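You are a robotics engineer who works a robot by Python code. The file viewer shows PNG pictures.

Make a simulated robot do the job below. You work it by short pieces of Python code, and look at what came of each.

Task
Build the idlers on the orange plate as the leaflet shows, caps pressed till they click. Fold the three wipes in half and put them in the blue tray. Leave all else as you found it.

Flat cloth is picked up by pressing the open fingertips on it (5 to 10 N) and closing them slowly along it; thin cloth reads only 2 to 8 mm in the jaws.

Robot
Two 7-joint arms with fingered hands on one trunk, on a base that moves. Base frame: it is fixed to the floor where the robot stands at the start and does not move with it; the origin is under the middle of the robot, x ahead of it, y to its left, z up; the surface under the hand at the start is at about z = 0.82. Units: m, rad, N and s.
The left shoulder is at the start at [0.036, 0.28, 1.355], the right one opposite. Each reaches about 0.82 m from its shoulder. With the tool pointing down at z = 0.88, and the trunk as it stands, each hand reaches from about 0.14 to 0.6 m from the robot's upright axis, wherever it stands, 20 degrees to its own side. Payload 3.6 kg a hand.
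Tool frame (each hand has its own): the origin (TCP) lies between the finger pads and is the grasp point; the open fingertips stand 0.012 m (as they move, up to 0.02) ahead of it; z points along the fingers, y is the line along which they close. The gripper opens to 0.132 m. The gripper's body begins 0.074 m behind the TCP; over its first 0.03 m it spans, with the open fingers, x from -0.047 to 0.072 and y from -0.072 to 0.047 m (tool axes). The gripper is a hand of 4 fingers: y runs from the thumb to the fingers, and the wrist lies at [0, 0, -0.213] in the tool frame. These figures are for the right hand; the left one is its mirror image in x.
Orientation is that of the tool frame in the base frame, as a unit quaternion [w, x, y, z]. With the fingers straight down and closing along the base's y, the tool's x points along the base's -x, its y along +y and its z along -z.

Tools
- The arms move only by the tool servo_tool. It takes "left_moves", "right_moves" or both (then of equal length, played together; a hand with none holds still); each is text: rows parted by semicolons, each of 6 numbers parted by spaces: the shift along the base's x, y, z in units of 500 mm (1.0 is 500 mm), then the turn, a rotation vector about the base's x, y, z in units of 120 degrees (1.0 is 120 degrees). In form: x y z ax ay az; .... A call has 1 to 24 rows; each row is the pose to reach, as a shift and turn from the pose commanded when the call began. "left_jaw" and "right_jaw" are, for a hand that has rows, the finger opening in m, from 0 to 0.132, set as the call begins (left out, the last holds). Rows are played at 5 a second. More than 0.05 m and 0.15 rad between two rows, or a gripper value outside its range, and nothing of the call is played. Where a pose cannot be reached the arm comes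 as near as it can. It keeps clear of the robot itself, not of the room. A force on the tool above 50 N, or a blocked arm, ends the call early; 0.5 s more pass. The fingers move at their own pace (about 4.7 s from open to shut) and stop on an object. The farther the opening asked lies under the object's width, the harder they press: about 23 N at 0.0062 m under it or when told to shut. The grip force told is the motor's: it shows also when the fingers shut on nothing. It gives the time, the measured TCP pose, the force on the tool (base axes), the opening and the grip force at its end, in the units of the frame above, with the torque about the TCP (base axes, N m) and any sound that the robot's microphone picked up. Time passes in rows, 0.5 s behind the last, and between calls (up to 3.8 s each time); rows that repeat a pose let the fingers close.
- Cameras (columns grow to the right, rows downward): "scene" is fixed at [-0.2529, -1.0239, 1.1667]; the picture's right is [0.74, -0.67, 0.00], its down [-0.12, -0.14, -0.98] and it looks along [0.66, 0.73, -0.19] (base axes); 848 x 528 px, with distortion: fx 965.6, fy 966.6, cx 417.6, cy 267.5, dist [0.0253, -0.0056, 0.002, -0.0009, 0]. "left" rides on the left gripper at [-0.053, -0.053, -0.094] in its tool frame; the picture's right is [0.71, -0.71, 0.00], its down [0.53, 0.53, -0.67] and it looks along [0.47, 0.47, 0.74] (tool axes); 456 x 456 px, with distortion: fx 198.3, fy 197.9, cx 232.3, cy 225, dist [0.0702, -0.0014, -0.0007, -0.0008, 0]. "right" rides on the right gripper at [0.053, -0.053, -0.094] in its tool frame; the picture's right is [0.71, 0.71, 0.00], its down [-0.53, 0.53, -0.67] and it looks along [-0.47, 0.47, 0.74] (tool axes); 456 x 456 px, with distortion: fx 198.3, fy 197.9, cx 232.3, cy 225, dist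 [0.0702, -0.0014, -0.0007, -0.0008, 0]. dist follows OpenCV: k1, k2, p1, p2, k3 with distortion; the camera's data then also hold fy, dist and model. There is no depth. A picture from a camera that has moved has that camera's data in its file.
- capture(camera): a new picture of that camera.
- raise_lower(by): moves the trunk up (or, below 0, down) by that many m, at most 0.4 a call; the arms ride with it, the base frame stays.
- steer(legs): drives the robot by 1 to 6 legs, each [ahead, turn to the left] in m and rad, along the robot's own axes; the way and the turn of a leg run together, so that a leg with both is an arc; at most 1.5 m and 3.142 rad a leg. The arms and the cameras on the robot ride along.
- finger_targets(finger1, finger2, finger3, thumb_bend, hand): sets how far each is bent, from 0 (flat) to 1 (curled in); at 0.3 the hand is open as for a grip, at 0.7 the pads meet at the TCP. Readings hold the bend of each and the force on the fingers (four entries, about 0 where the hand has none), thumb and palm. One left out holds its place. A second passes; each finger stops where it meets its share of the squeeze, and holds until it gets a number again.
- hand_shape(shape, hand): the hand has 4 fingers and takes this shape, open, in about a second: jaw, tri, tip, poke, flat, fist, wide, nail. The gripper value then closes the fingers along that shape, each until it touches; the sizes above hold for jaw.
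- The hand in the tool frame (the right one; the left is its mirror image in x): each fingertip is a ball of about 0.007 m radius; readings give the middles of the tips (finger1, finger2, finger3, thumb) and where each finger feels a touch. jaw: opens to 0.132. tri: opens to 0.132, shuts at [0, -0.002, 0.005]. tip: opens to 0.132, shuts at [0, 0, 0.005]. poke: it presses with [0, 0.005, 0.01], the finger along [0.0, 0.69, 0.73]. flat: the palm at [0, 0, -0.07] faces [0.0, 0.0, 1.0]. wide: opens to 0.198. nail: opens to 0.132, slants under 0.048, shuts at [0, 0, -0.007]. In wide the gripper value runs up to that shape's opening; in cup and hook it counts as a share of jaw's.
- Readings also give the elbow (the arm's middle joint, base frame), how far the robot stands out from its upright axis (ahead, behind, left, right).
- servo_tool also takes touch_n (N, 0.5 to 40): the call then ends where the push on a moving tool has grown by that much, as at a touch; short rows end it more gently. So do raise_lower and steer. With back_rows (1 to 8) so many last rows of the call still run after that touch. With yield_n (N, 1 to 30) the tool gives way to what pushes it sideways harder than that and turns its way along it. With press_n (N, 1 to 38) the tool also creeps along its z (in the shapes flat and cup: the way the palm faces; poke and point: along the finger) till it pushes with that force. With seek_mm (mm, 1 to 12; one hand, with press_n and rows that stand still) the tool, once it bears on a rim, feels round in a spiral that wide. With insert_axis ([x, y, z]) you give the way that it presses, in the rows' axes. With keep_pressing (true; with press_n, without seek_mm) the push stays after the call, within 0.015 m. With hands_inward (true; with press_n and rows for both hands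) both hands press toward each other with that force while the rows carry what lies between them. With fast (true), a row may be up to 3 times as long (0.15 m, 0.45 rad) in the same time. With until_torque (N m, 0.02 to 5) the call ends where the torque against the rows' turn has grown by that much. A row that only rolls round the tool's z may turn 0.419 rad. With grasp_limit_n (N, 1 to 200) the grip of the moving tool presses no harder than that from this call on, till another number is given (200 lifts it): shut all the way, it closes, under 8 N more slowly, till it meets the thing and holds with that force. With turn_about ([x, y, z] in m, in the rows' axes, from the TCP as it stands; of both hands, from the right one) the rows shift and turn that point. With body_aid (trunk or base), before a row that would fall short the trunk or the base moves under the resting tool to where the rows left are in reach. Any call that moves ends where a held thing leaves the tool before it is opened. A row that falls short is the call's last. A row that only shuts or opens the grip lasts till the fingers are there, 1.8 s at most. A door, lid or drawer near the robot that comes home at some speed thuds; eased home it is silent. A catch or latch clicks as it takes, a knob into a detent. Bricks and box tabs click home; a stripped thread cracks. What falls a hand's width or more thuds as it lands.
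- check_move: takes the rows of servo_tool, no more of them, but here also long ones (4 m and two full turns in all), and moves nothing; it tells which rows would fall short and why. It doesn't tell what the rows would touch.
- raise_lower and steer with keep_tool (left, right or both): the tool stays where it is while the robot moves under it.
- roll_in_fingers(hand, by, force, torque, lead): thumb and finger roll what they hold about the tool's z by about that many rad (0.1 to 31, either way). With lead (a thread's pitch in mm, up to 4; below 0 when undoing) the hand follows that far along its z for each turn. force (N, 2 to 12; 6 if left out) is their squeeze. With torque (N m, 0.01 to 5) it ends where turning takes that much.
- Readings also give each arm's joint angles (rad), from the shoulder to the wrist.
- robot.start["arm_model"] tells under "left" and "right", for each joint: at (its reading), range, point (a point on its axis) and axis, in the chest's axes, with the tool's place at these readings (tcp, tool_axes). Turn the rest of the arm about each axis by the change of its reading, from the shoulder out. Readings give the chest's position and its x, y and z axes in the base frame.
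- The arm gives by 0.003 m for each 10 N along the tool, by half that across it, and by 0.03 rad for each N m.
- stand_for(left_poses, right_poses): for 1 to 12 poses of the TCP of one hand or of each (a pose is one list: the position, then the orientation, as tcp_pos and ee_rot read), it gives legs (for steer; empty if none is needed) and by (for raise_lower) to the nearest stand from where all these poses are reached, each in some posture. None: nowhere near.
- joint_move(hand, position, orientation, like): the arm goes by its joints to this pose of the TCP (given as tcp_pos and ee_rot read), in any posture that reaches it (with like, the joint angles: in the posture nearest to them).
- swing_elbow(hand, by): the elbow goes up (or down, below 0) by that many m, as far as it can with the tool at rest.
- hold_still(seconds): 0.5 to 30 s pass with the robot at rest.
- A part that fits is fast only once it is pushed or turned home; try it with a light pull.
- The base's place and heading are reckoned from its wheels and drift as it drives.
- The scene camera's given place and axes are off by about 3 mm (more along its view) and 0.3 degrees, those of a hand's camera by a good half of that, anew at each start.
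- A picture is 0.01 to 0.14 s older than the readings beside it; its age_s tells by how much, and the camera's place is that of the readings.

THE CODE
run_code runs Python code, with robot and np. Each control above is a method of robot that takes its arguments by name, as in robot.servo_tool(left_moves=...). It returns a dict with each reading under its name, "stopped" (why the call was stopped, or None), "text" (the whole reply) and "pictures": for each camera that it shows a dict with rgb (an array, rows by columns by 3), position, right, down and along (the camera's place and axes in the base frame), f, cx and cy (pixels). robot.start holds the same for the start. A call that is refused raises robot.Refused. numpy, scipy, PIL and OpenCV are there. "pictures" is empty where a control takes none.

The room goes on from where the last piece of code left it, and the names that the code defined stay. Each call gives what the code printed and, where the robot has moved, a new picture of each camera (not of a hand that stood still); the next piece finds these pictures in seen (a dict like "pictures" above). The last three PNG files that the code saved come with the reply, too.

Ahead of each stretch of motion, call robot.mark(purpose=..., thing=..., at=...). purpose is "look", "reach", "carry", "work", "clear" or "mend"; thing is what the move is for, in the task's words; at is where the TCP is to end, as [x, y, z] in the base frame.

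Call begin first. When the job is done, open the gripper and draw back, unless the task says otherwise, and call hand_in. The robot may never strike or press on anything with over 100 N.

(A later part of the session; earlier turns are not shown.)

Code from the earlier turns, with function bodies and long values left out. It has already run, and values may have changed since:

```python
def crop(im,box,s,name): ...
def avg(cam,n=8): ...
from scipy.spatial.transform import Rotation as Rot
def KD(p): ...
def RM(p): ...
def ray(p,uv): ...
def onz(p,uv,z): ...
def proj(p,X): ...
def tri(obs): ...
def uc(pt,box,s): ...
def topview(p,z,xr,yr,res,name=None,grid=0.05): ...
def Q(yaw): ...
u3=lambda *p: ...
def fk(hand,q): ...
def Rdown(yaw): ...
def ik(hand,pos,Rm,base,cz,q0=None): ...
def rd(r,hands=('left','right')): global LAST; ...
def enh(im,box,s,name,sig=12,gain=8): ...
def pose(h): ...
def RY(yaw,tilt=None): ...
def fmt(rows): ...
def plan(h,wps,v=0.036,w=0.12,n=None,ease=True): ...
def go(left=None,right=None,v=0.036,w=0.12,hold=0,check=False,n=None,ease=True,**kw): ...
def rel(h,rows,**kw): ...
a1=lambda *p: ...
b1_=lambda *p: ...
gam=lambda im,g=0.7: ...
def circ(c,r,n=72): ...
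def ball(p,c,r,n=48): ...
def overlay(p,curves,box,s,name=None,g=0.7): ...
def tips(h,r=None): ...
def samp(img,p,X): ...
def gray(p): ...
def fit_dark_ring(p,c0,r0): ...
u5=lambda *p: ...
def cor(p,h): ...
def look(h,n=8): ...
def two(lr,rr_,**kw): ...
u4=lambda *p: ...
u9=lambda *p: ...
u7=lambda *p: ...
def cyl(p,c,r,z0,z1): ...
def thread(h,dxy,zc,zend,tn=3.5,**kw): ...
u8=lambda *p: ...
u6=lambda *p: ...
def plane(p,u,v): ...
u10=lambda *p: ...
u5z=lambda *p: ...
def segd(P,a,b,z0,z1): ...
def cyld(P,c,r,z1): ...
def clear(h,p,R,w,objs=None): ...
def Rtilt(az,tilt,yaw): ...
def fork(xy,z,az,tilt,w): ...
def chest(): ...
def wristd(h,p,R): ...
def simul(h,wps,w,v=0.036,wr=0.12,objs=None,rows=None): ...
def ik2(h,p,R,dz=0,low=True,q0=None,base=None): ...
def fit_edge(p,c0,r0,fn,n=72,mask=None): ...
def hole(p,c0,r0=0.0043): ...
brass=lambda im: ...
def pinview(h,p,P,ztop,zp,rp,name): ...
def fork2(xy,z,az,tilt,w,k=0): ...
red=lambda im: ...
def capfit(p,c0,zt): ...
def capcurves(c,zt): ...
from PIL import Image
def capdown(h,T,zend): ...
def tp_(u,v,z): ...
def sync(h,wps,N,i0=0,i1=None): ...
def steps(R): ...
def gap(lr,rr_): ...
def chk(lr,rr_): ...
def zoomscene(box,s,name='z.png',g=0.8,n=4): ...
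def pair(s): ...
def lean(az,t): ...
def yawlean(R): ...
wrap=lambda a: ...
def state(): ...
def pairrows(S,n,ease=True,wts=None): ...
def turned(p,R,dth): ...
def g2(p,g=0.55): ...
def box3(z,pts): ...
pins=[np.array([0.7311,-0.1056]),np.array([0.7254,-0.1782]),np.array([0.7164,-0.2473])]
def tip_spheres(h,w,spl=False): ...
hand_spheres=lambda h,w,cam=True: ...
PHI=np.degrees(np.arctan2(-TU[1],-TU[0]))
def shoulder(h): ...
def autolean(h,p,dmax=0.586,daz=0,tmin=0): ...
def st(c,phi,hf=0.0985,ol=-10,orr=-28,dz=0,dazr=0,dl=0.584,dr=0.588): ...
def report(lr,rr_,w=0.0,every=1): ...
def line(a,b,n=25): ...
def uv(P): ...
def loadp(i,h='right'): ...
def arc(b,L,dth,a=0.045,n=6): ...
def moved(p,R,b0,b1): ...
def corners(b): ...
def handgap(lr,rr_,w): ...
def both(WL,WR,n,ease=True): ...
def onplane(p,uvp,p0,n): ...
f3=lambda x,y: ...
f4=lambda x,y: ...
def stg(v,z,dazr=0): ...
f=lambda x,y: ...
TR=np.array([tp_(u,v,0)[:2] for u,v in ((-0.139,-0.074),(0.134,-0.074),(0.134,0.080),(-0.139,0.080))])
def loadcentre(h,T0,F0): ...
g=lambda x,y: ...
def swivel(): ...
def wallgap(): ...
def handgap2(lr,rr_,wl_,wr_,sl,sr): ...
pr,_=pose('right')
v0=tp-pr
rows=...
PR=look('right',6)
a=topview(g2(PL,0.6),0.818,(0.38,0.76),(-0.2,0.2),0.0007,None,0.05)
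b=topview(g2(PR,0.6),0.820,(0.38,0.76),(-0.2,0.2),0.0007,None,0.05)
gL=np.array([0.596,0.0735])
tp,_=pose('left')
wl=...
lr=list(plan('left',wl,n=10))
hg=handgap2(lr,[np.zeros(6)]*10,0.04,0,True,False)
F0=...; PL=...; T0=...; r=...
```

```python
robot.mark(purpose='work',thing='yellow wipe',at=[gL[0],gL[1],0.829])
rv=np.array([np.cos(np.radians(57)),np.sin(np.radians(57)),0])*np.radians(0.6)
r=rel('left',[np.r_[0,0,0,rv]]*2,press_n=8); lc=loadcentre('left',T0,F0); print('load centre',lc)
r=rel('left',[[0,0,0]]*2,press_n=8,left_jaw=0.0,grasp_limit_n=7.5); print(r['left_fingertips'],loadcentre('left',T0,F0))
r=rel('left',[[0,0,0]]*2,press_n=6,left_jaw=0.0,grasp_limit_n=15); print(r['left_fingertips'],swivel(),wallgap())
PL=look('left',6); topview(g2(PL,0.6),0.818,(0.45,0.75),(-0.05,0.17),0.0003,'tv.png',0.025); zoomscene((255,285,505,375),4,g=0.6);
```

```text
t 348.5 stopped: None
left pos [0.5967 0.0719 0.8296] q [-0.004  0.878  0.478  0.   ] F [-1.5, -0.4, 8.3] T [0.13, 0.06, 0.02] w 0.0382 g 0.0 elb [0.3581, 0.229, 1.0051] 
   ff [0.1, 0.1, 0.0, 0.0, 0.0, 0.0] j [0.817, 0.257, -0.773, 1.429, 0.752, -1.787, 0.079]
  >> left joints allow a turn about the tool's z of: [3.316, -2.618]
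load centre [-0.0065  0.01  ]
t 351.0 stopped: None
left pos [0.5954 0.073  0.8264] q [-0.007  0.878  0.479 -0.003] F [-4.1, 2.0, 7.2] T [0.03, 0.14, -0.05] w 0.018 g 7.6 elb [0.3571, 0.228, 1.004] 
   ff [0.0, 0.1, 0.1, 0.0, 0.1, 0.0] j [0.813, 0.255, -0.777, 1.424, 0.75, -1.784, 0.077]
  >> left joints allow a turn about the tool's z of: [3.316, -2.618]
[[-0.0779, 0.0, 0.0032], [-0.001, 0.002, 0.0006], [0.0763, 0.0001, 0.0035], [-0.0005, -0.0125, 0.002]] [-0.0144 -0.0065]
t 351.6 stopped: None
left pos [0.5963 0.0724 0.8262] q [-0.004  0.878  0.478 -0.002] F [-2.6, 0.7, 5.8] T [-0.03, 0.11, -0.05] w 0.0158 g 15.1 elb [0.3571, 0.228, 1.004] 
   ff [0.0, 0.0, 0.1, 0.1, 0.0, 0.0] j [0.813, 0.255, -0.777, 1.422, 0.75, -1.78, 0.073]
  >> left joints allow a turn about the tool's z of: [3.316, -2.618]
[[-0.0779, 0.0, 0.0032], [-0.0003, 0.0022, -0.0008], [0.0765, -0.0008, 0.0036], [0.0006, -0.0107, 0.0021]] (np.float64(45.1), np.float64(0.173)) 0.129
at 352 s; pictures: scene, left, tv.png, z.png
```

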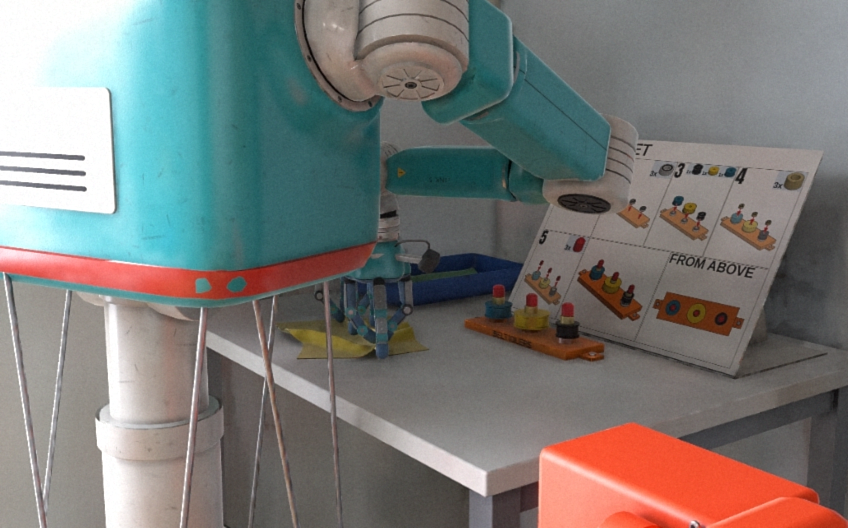

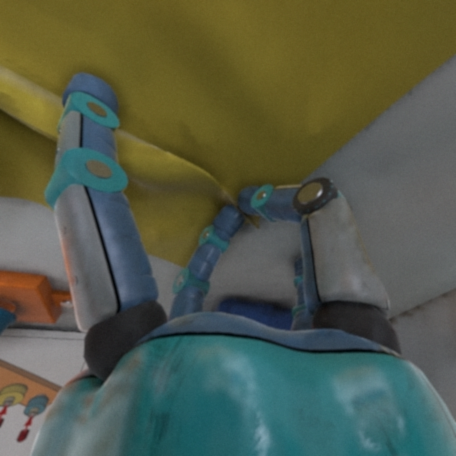

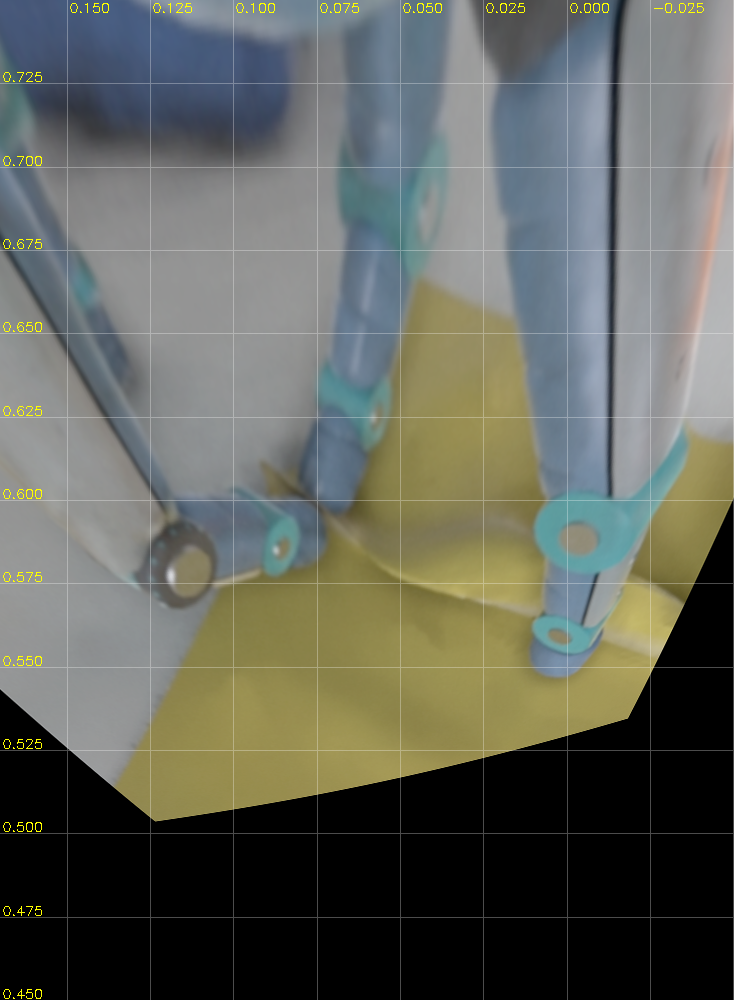

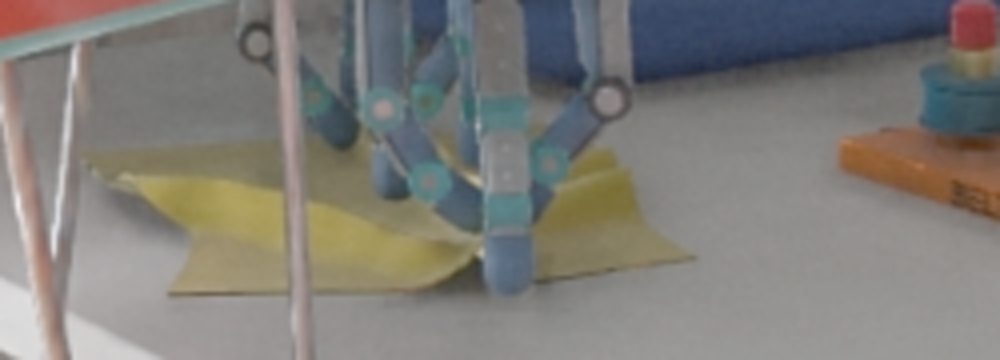

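```python
SPL=False
s0=state(); print(s0.round(3)); hf=0.0925
S=[[s0[0]-0.001,s0[1]-0.012,0.858,s0[3]+1,s0[4],-0.002,0,0,0,0,-10,-11],[0.558,-0.080,0.925,74,hf,-0.0005,0,0,0,0,-10,-11],[0.595,-0.150,1.002,95,0.093,-0.0005,0,0,0,0,-10,-12],[0.655,-0.181,1.02,113.5,0.093,-0.0005,0,0,0,0,-10,-13]]
lr,rr_=pairrows(S,20,wts=[2.2,1.2,1,1]); ok=chk(lr,rr_); report(lr,rr_,every=2); print(handgap2(lr,rr_,0,0,False,False))
if ok:
    robot.mark(purpose='work',thing='yellow wipe',at=list(pair(S[-1])[1][0]))
    r=two(lr,rr_); print(r['left_fingertips'],r['right_fingertips'],swivel())
    zoomscene((370,110,690,370),3);
```

```text
[  0.557  -0.011   0.836  65.099   0.092  -0.01    0.421  -0.293  -0.772   0.507  -7.97  -11.252]
(np.float64(0.022), np.float64(0.078)) (np.float64(0.028), np.float64(0.074)) every row is in reach
0 [0.596 0.072 0.83 ] tray (68, 2) tab (2, 1) wall 181 [0.492, 0.289] | [ 0.518 -0.096  0.847] tray (182, 2) tab (19, 1) leaf (236, 2) 0.403
2 [0.595 0.067 0.844] tray (68, 2) tab (16, 1) wall 186 [0.486, 0.29] | [ 0.518 -0.101  0.852] tray (185, 2) tab (24, 1) leaf (237, 2) 0.397
4 [0.593 0.058 0.861] tray (69, 2) tab (33, 0) wall 196 [0.48, 0.289] | [ 0.52  -0.112  0.865] tray (192, 2) tab (37, 2) leaf (237, 2) 0.385
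6 [0.59  0.037 0.89 ] tray (79, 2) tab (62, 0) wall 215 [0.474, 0.281] | [ 0.524 -0.136  0.891] tray (209, 2) tab (63, 2) leaf (240, 2) 0.362
8 [0.584 0.01  0.923] tray (103, 2) tab (95, 0) wall 240 [0.468, 0.268] | [ 0.532 -0.168  0.924] tray (235, 2) tab (96, 2) leaf (246, 2) 0.336
10 [ 0.581 -0.016  0.957] tray (137, 2) tab (129, 0) wall 264 [0.469, 0.251] | [ 0.55  -0.199  0.958] tray (263, 2) tab (130, 2) leaf (247, 3) 0.322
12 [ 0.584 -0.043  0.989] tray (171, 2) tab (161, 0) wall 289 [0.479, 0.228] | [ 0.582 -0.229  0.99 ] tray (288, 2) tab (162, 2) leaf (232, 3) 0.328
14 [ 0.589 -0.064  1.006] tray (193, 2) tab (178, 0) wall 309 [0.492, 0.207] | [ 0.614 -0.248  1.007] tray (303, 2) tab (179, 0) leaf (211, 3) 0.347
16 [ 0.6   -0.08   1.015] tray (206, 2) tab (187, 0) wall 325 [0.509, 0.186] | [ 0.649 -0.259  1.016] tray (311, 2) tab (188, 0) leaf (183, 7) 0.374
18 [ 0.613 -0.092  1.019] tray (213, 2) tab (191, 0) wall 338 [0.526, 0.166] | [ 0.68  -0.265  1.02 ] tray (315, 2) tab (192, 0) leaf (153, 7) 0.402
19 [ 0.618 -0.096  1.019] tray (214, 2) tab (192, 0) wall 342 [0.532, 0.159] | [ 0.692 -0.266  1.02 ] tray (316, 2) tab (192, 0) leaf (141, 7) 0.413
[29, 29, 29, 29, 28, 28, 28, 28, 29, 29, 29, 29, 30, 30, 31, 31, 31, 31, 31, 31]
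t 356.0 stopped: None
left pos [ 0.6187 -0.0957  1.0178] q [0.    0.62  0.785 0.001] F [-0.3, -0.3, 0.1] T [0.05, -0.06, -0.01] w 0.0122 g 14.8 elb [0.457, 0.1411, 1.1899] 
   ff [0.0, 0.0, 0.0, 0.0, 0.0, 0.0] j [1.525, 0.099, -1.066, 1.223, 1.381, -1.738, 1.309]
right pos [ 0.6933 -0.2667  1.0203] q [ 0.001  0.768 -0.64  -0.002] F [-0.9, 0.6, 0.2] T [-0.1, -0.11, -0.01] w 0.0065 g 15.1 elb [0.589, -0.5359, 1.2101] 
   ff [0.1, 0.0, 0.0, 0.1, 0.0, 0.0] j [1.237, 1.089, -1.031, 1.847, -1.564, 1.658, 1.122]
  >> left joints allow a turn about the tool's z of: [4.189, -1.745] | right joints allow a turn about the tool's z of: [1.745, -4.014]
[[-0.0756, 0.0001, 0.0039], [-0.0002, 0.0017, 0.0016], [0.0747, -0.0009, 0.004], [0.0, -0.0104, 0.003]] [[0.0747, -0.0005, 0.0047], [-0.0003, 0.0054, 0.0024], [-0.0756, -0.0002, 0.0041], [0.0, -0.0073, 0.0032]] (np.float64(78.0), np.float64(0.147))
at 356 s; pictures: scene, right, left, z.png
```

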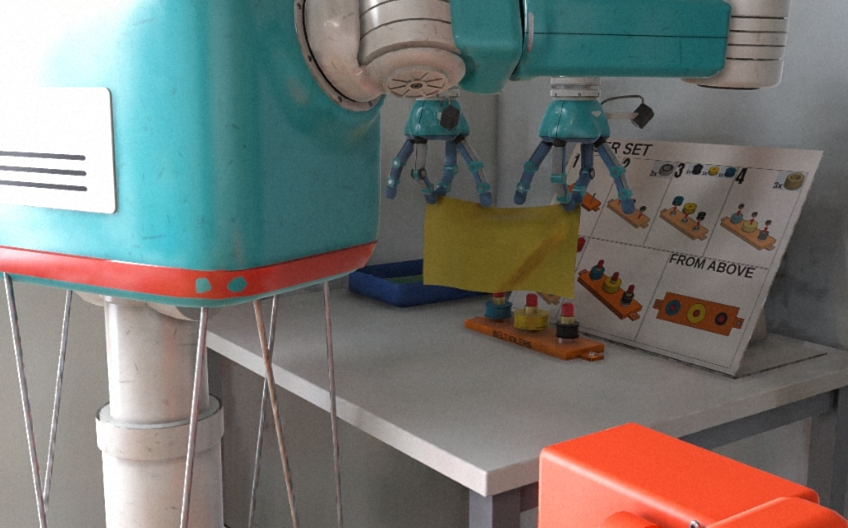

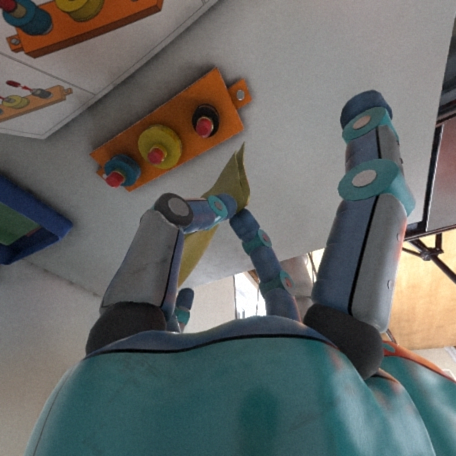

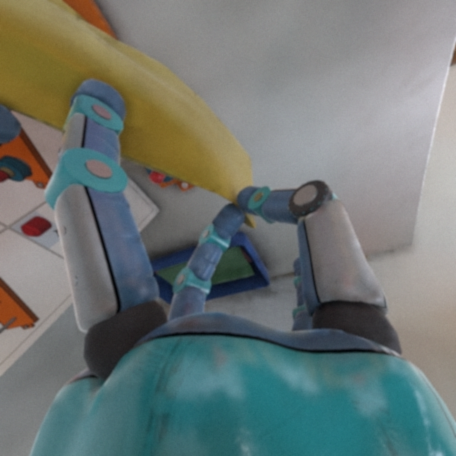

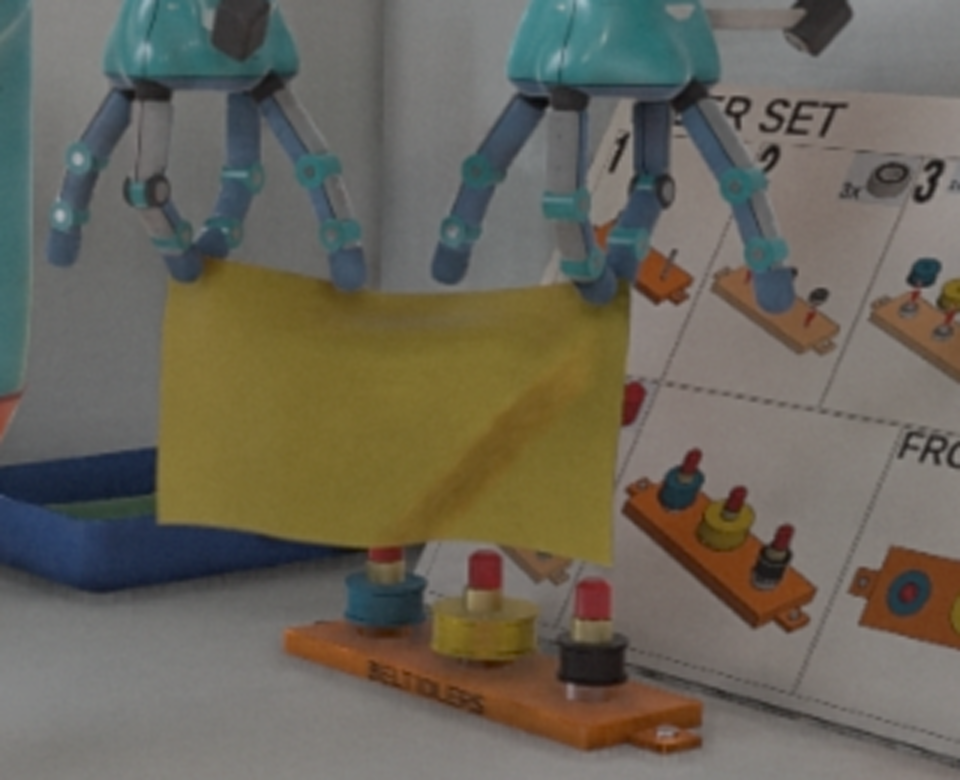

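```python
PR=look('right',6); pl,_=pose('left'); pr,_=pose('right'); e=(pl-pr); e[2]=0; e/=np.linalg.norm(e); nrm=np.array([-e[1],e[0],0]); Sx=avg('scene',2)
for nm,pt in (('Llong',(158,521)),('Mlong',(400,546)),('Rlong',(611,567))):
    P=onplane(Sx,((pt[0]+.5)/3-.5+370,(pt[1]+.5)/3-.5+110),pr,nrm); print(nm,round((P-pr)@e,3),round(P[2]-pr[2],3))
overlay(PR,[],(170,120,290,240),7,'o.png',g=0.55)
robot.mark(purpose='carry',thing='yellow wipe',at=[0.785,-0.075,1.02])
r=robot.steer(legs=[[0.080,0.325]]); rd(r); print(r['robot x, y, heading'],shoulder('left'),shoulder('right'),wallgap()); print(state().round(3))
PL=look('left',6); PR=look('right',6)
cs=box3(0.856,TR)+sum([capcurves(c,0.865) for c in pins],[])
overlay(PL,cs,(0,130,260,290),4,'o2.png',g=0.5); overlay(PR,cs,(0,0,360,240),3,'o3.png',g=0.5);
```

```text
Llong 0.208 -0.119
Mlong 0.093 -0.12
Rlong -0.002 -0.12
t 359.1 stopped: None
left pos [0.6578 0.0656 1.0184] q [ 0.     0.48   0.877 -0.001] F [0.0, -0.6, 0.2] T [0.08, 0.0, 0.0] w 0.0122 g 15.0 elb [0.4291, 0.2389, 1.1898] 
   ff [0.1, 0.1, 0.1, 0.0, 0.1, 0.1] j [1.524, 0.099, -1.063, 1.225, 1.382, -1.738, 1.314]
right pos [ 0.7833 -0.0719  1.0213] q [-0.001  0.864 -0.503 -0.002] F [-0.9, -0.1, 0.4] T [-0.02, -0.13, 0.0] w 0.0065 g 15.3 elb [0.7731, -0.36, 1.211] 
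   ff [0.0, 0.0, 0.1, 0.1, 0.0, 0.1] j [1.236, 1.093, -1.03, 1.855, -1.564, 1.655, 1.121]
[0.2638, -0.1211, 0.629] [0.1301 0.1283 1.2092] [ 0.4598 -0.3257  1.2085] 0.11
[  0.721  -0.003   1.02  132.388   0.093  -0.001   0.055   0.101   0.14   -0.214  -9.773 -12.801]
at 360 s; pictures: scene, right, left, o.png, o2.png, o3.png
```

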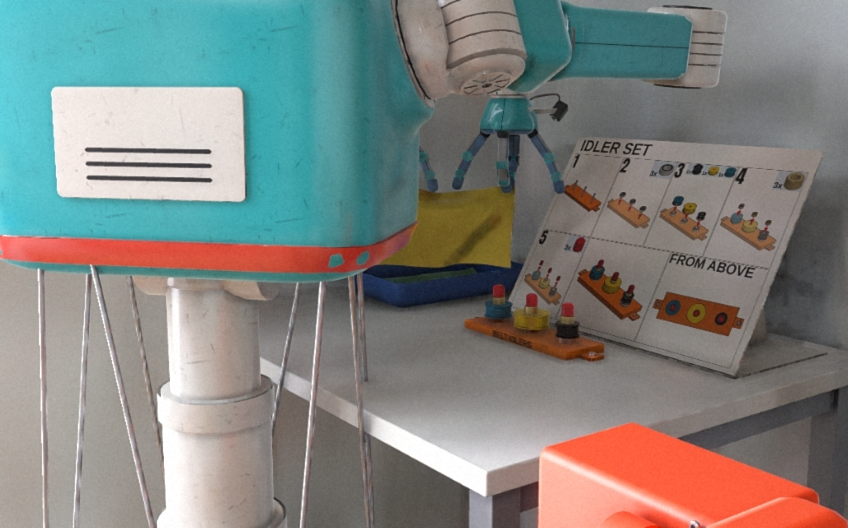

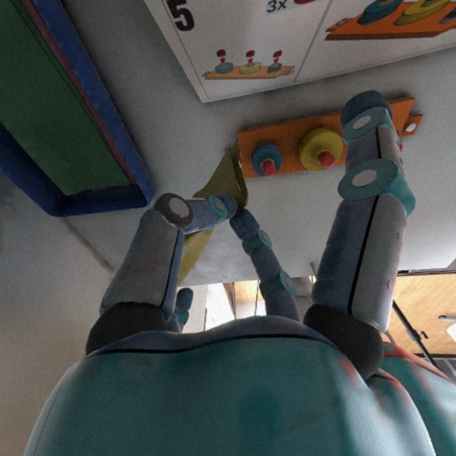

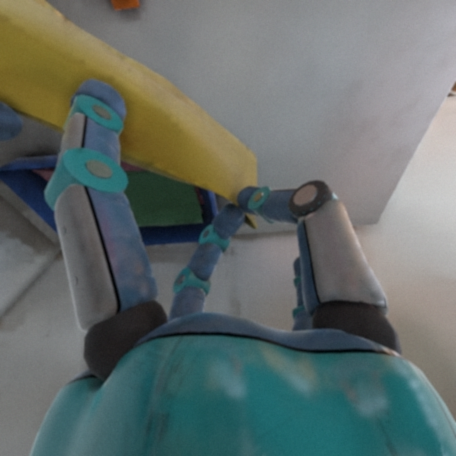

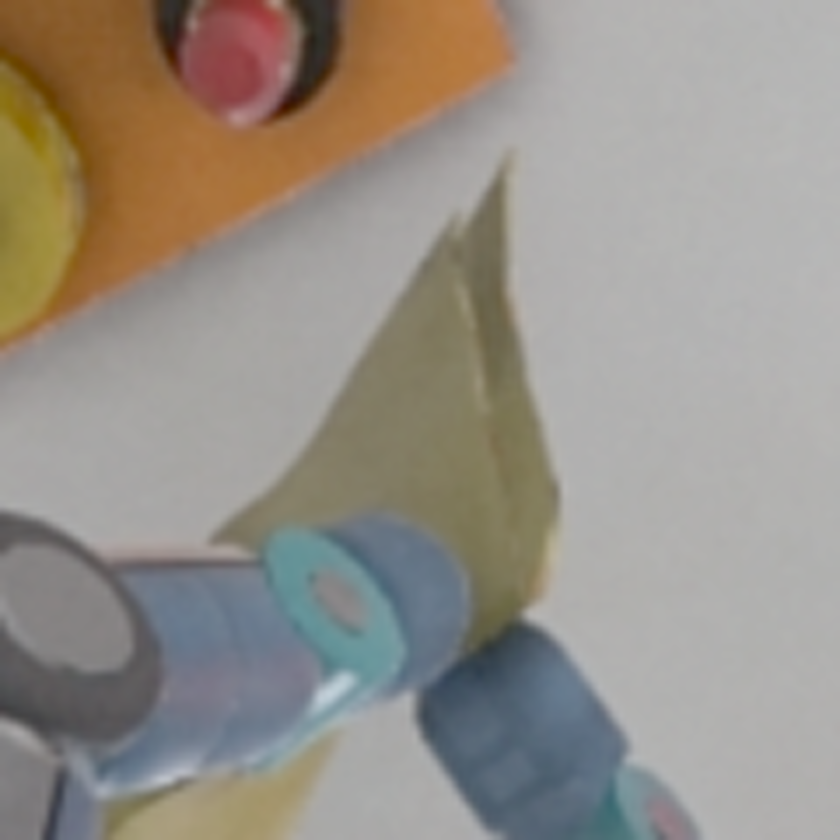

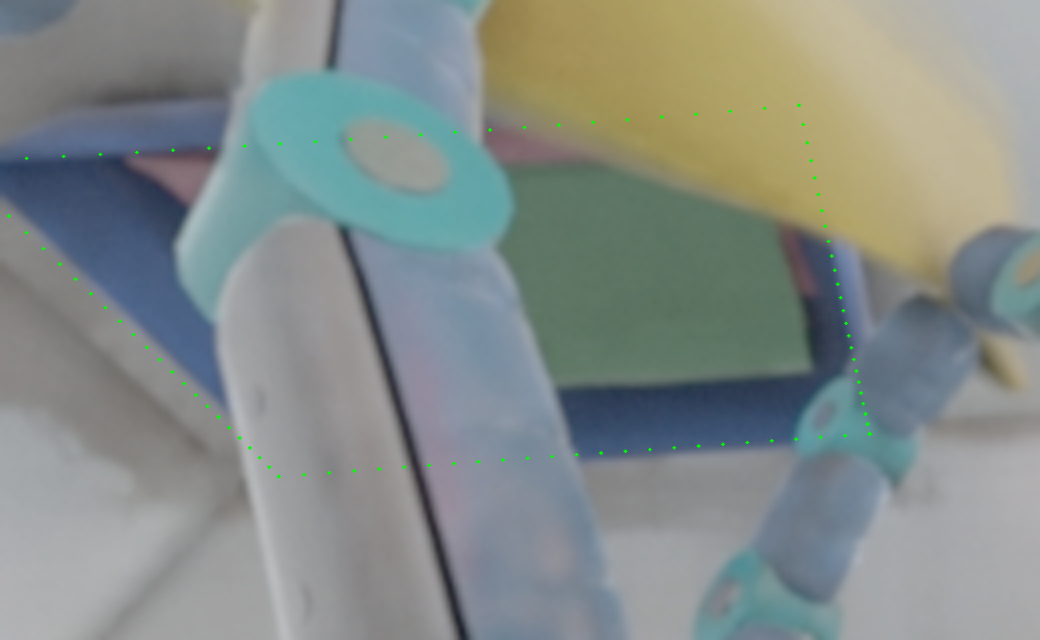

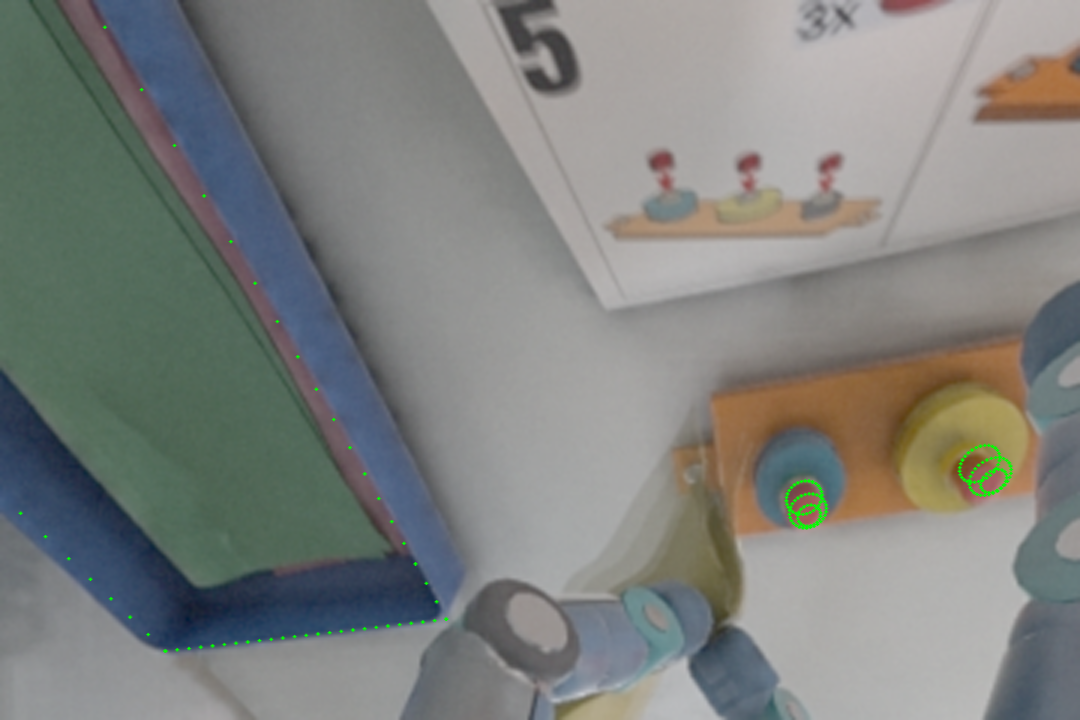

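```python
U0=-0.004
def sty(v,z): return st(tp_(U0,v,z),PHI,hf=0.0935)
S1=[st((0.735,0.048,1.03),151,hf=0.093,orr=-13),st((0.795,0.105,1.022),167,hf=0.093,orr=-19),sty(0.048,0.998),sty(0.059,0.966)]
lr,rr_=pairrows(S1,18); ok=chk(lr,rr_); report(lr,rr_,every=1); print(handgap2(lr,rr_,0,0,False,False))
```

```text
(np.float64(0.019), np.float64(0.084)) (np.float64(0.03), np.float64(0.114)) every row is in reach
0 [0.655 0.069 1.021] tray (162, 1) tab (193, 2) wall 188 [0.529, 0.256] | [ 0.787 -0.062  1.023] tray (175, 2) tab (195, 0) leaf (65, 0) 0.421
1 [0.653 0.074 1.024] tray (165, 1) tab (196, 2) wall 187 [0.526, 0.261] | [ 0.792 -0.049  1.026] tray (173, 2) tab (198, 0) leaf (60, 0) 0.434
2 [0.651 0.08  1.027] tray (168, 1) tab (199, 2) wall 185 [0.524, 0.265] | [ 0.799 -0.034  1.028] tray (170, 2) tab (200, 0) leaf (54, 0) 0.449
3 [0.652 0.086 1.029] tray (170, 1) tab (201, 2) wall 183 [0.524, 0.268] | [ 0.807 -0.016  1.029] tray (168, 2) tab (201, 0) leaf (46, 0) 0.466
4 [0.654 0.093 1.03 ] tray (169, 0) tab (202, 2) wall 176 [0.526, 0.271] | [0.816 0.002 1.03 ] tray (165, 2) tab (202, 0) leaf (37, 0) 0.486
5 [0.66  0.1   1.029] tray (165, 0) tab (201, 2) wall 168 [0.532, 0.269] | [0.829 0.023 1.029] tray (163, 2) tab (201, 2) leaf (32, 0) 0.509
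6 [0.674 0.107 1.027] tray (161, 0) tab (199, 2) wall 159 [0.545, 0.259] | [0.849 0.045 1.027] tray (161, 2) tab (199, 2) leaf (45, 0) 0.537
7 [0.691 0.116 1.025] tray (158, 0) tab (197, 2) wall 148 [0.561, 0.244] | [0.87  0.066 1.025] tray (158, 3) tab (196, 2) leaf (69, 0) 0.566
8 [0.705 0.127 1.022] tray (155, 1) tab (194, 2) wall 136 [0.576, 0.229] | [0.887 0.085 1.022] tray (155, 1) tab (193, 2) leaf (92, 0) 0.589
9 [0.718 0.139 1.019] tray (152, 3) tab (190, 2) wall 123 [0.585, 0.218] | [0.9   0.103 1.019] tray (153, 0) tab (190, 2) leaf (112, 0) 0.603
10 [0.73  0.153 1.017] tray (150, 3) tab (185, 2) wall 110 [0.589, 0.215] | [0.914 0.121 1.017] tray (152, 0) tab (187, 2) leaf (129, 5) 0.607
11 [0.742 0.166 1.014] tray (149, 2) tab (179, 2) wall 97 [0.59, 0.217] | [0.926 0.138 1.014] tray (150, 2) tab (183, 2) leaf (137, 5) 0.605
12 [0.751 0.178 1.011] tray (139, 2) tab (172, 2) wall 84 [0.589, 0.225] | [0.936 0.153 1.011] tray (141, 2) tab (178, 2) leaf (144, 5) 0.6
13 [0.759 0.189 1.007] tray (130, 2) tab (164, 2) wall 72 [0.587, 0.235] | [0.944 0.165 1.007] tray (135, 2) tab (173, 2) leaf (149, 5) 0.594
14 [0.763 0.198 1.002] tray (122, 2) tab (157, 2) wall 63 [0.585, 0.243] | [0.948 0.176 1.002] tray (129, 2) tab (168, 2) leaf (147, 6) 0.59
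15 [0.765 0.206 0.996] tray (115, 2) tab (150, 2) wall 55 [0.584, 0.25] | [0.95  0.183 0.996] tray (123, 2) tab (162, 2) leaf (143, 6) 0.587
16 [0.766 0.212 0.981] tray (100, 2) tab (134, 2) wall 50 [0.583, 0.254] | [0.951 0.189 0.981] tray (109, 2) tab (147, 2) leaf (137, 6) 0.587
17 [0.766 0.215 0.966] tray (85, 2) tab (118, 2) wall 46 [0.582, 0.256] | [0.951 0.193 0.966] tray (95, 2) tab (132, 2) leaf (132, 6) 0.587
[31, 31, 31, 31, 31, 32, 34, 37, 39, 41, 43, 45, 45, 43, 41, 39, 36, 34]
at 362 s; pictures: scene
```

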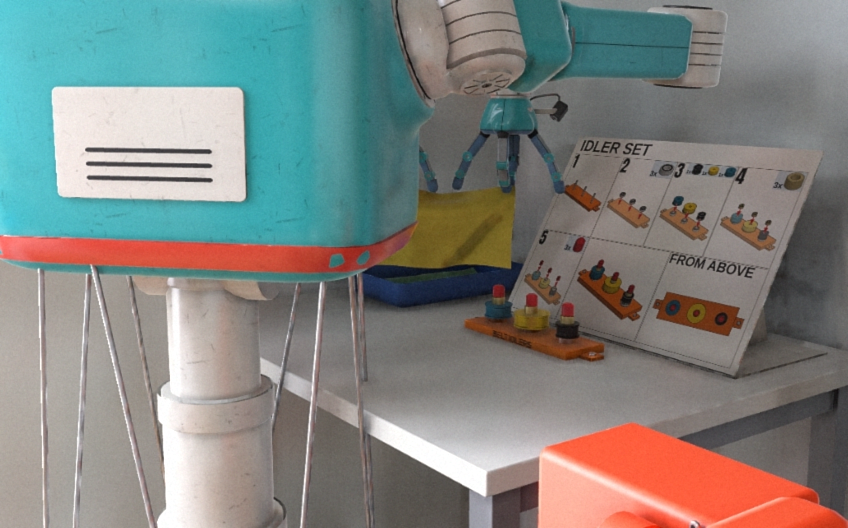

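```python
S1=[st((0.735,0.048,1.03),151,hf=0.093,orr=-13),st((0.795,0.105,1.022),167,hf=0.093,orr=-19,dr=0.562),sty(0.048,0.998),sty(0.059,0.966)]
lr,rr_=pairrows(S1,18); ok=chk(lr,rr_); report(lr[4:14],rr_[4:14])
(pl,Rl),(pr,Rr)=pose('left'),pose('right'); dmax=max(wristd('right',pr+b[:3],Rot.from_rotvec(b[3:])*Rr)[0] for b in rr_); print(dmax)
if ok and dmax<0.595:
    robot.mark(purpose='carry',thing='yellow wipe',at=list(pair(S1[-1])[1][0]))
    r=two(lr,rr_); print(state().round(3),wallgap())
    PL=look('left',6); PR=look('right',6)
    cs=box3(0.856,TR)+[line(tp_(U0-0.108,0.059,0.847),tp_(U0+0.108,0.059,0.847))]
    overlay(PL,cs,(0,0,400,320),2.5,'o.png',g=0.5); overlay(PR,cs,(140,120,380,350),4,'o2.png',g=0.42)
    zoomscene((330,170,560,320),4.3,g=0.55);
```

```text
(np.float64(0.021), np.float64(0.077)) (np.float64(0.027), np.float64(0.093)) every row is in reach
0 [0.653 0.09  1.03 ] tray (170, 0) tab (202, 2) wall 178 [0.525, 0.27] | [ 0.813 -0.004  1.03 ] tray (166, 2) tab (202, 0) leaf (40, 0) 0.479
1 [0.656 0.097 1.03 ] tray (167, 0) tab (202, 2) wall 171 [0.528, 0.271] | [0.823 0.014 1.03 ] tray (164, 2) tab (202, 2) leaf (33, 0) 0.498
2 [0.666 0.103 1.028] tray (163, 0) tab (200, 2) wall 164 [0.538, 0.265] | [0.839 0.033 1.028] tray (161, 2) tab (200, 2) leaf (36, 0) 0.517
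3 [0.68  0.11  1.026] tray (160, 0) tab (198, 2) wall 155 [0.551, 0.254] | [0.857 0.053 1.026] tray (159, 2) tab (197, 2) leaf (54, 0) 0.537
4 [0.696 0.119 1.024] tray (157, 0) tab (196, 2) wall 145 [0.566, 0.239] | [0.876 0.073 1.024] tray (156, 1) tab (194, 2) leaf (77, 0) 0.553
5 [0.709 0.131 1.021] tray (154, 1) tab (193, 2) wall 132 [0.579, 0.225] | [0.891 0.091 1.021] tray (154, 1) tab (190, 2) leaf (97, 0) 0.566
6 [0.723 0.145 1.018] tray (151, 3) tab (188, 2) wall 117 [0.586, 0.218] | [0.906 0.111 1.018] tray (155, 1) tab (186, 2) leaf (118, 0) 0.576
7 [0.737 0.161 1.015] tray (149, 3) tab (181, 2) wall 102 [0.589, 0.219] | [0.921 0.131 1.015] tray (152, 2) tab (182, 2) leaf (129, 5) 0.582
8 [0.749 0.176 1.012] tray (141, 2) tab (173, 2) wall 86 [0.588, 0.226] | [0.934 0.15  1.012] tray (142, 2) tab (178, 2) leaf (139, 5) 0.586
9 [0.758 0.189 1.007] tray (131, 2) tab (164, 2) wall 72 [0.587, 0.236] | [0.943 0.165 1.007] tray (135, 2) tab (173, 2) leaf (148, 5) 0.588
0.588
t 366.0 stopped: None
left pos [0.7666 0.2175 0.9654] q [0.136 0.146 0.979 0.039] F [0.1, -0.3, 0.1] T [0.04, 0.03, 0.01] w 0.0122 g 14.9 elb [0.42, 0.2542, 1.171] 
   ff [0.1, 0.0, 0.0, 0.0, 0.0, 0.0] j [1.454, 0.136, -1.072, 0.78, 1.185, -1.335, 1.538]
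right pos [0.952  0.1947 0.9652] q [-0.296  0.9   -0.284  0.146] F [-0.4, 0.3, 0.4] T [-0.1, 0.0, -0.03] w 0.0065 g 14.7 elb [0.7251, -0.157, 1.165] 
   ff [0.0, 0.0, 0.0, 0.0, 0.0, 0.0] j [1.368, 0.41, -1.189, 0.724, -2.039, 0.864, 0.358]
  >> left joints allow a turn about the tool's z of: [4.538, -1.571] | right joints allow a turn about the tool's z of: [2.793, -3.316]
[  0.859   0.206   0.965 172.989   0.093   0.    -16.129  -2.129 -26.668 -27.84   -9.953 -28.016] 0.095
at 367 s; pictures: scene, right, left, o.png, o2.png, z.png
```

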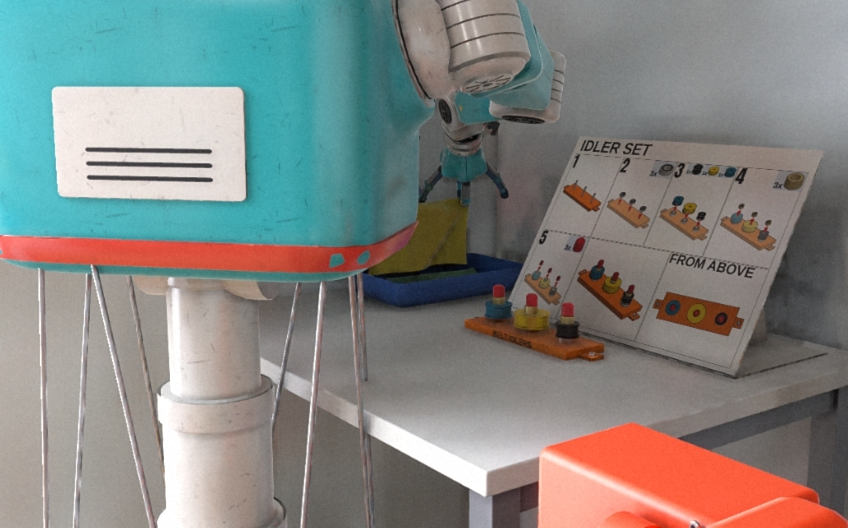

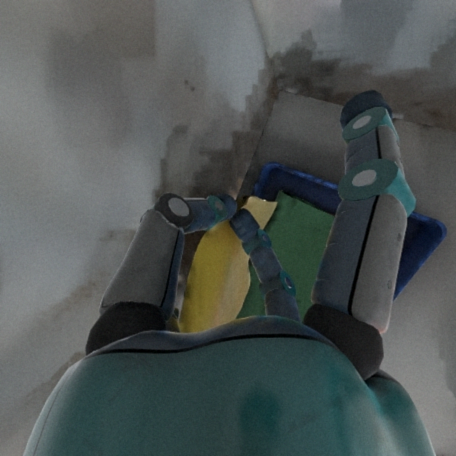

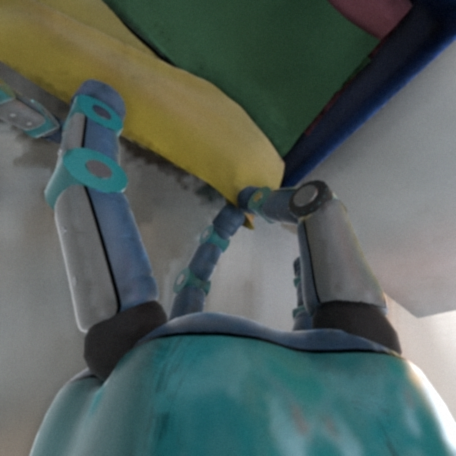

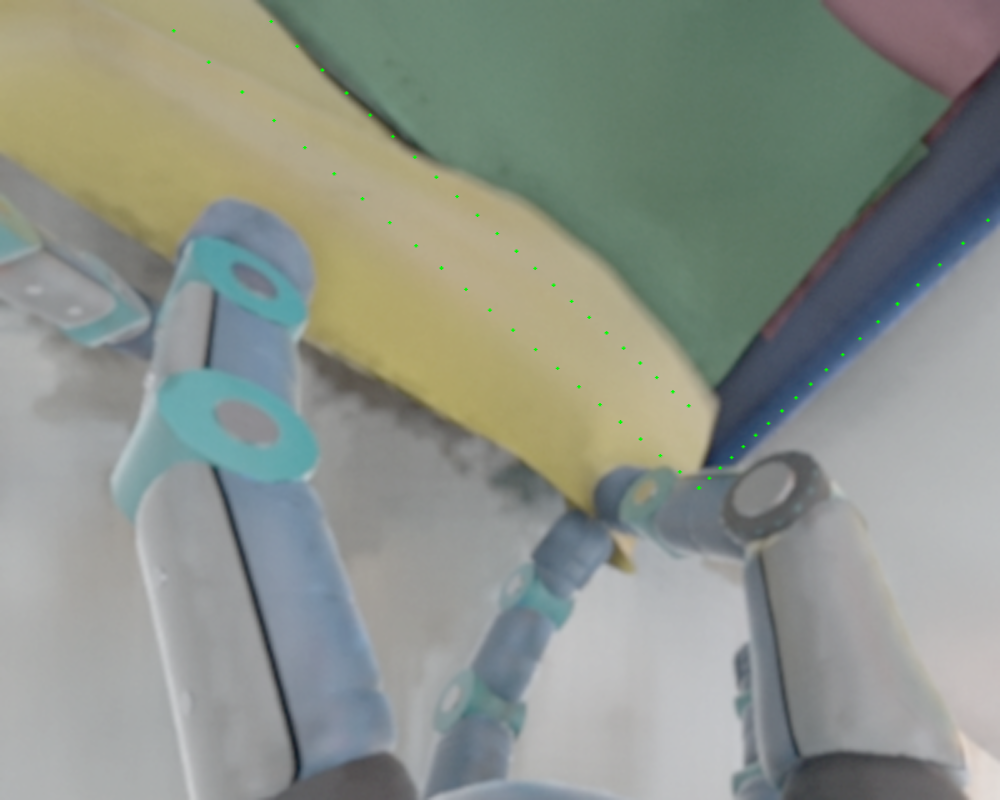

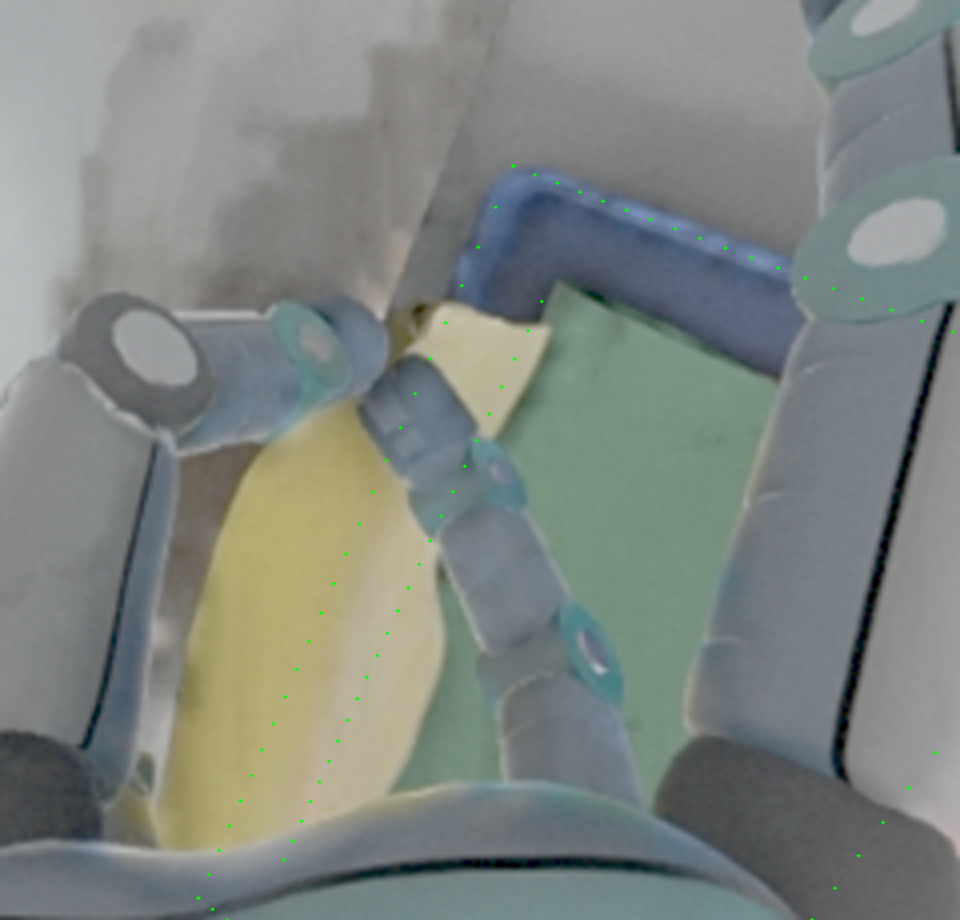

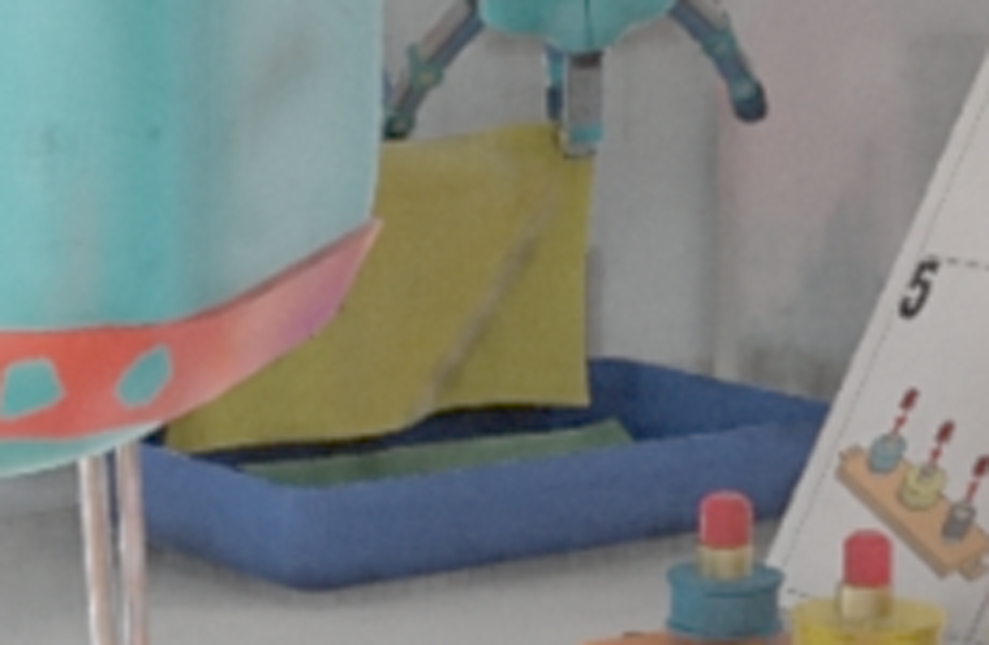

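```python
def sty(v,z): return st(tp_(U0,v,z),PHI,hf=0.0935,dl=0.587)
S2a=[sty(0.055,0.953),sty(0.037,0.940),sty(0.052,0.928)]
lr,rr_=pairrows(S2a,10); ok=chk(lr,rr_)
if ok:
    robot.mark(purpose='work',thing='yellow wipe',at=list(pair(S2a[-1])[1][0]))
    r=two(lr,rr_); print(state().round(3),wallgap())
    PL=look('left',6); PR=look('right',6)
    cs=box3(0.856,TR)
    overlay(PL,cs,(0,0,400,320),2.5,'o.png',g=0.5); overlay(PR,cs,(140,120,380,350),4,'o2.png',g=0.42)
    zoomscene((330,170,560,320),4.3,g=0.55);
```

```text
(np.float64(0.008), np.float64(0.01)) (np.float64(0.008), np.float64(0.033)) every row is in reach
t 369.7 stopped: None
left pos [0.7648 0.2078 0.9281] q [0.134 0.147 0.979 0.038] F [-0.1, -0.5, 0.1] T [0.07, 0.0, 0.03] w 0.0122 g 14.9 elb [0.4199, 0.2441, 1.1519] 
   ff [0.0, 0.0, 0.1, 0.0, 0.0, 0.1] j [1.401, 0.094, -1.089, 0.749, 1.147, -1.285, 1.541]
right pos [0.9504 0.186  0.9279] q [-0.291  0.902 -0.284  0.144] F [-0.3, 0.3, 0.3] T [-0.09, 0.0, -0.03] w 0.0065 g 15.0 elb [0.7221, -0.159, 1.1471] 
   ff [0.1, 0.0, 0.1, 0.1, 0.1, 0.0] j [1.316, 0.394, -1.206, 0.705, -2.051, 0.815, 0.354]
  >> left joints allow a turn about the tool's z of: [4.538, -1.571] | right joints allow a turn about the tool's z of: [2.793, -3.316]
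[  0.858   0.197   0.928 173.301   0.093   0.    -15.888  -2.033 -26.234 -27.351 -10.38  -28.255] 0.106
at 370 s; pictures: scene, right, left, o.png, o2.png, z.png
```

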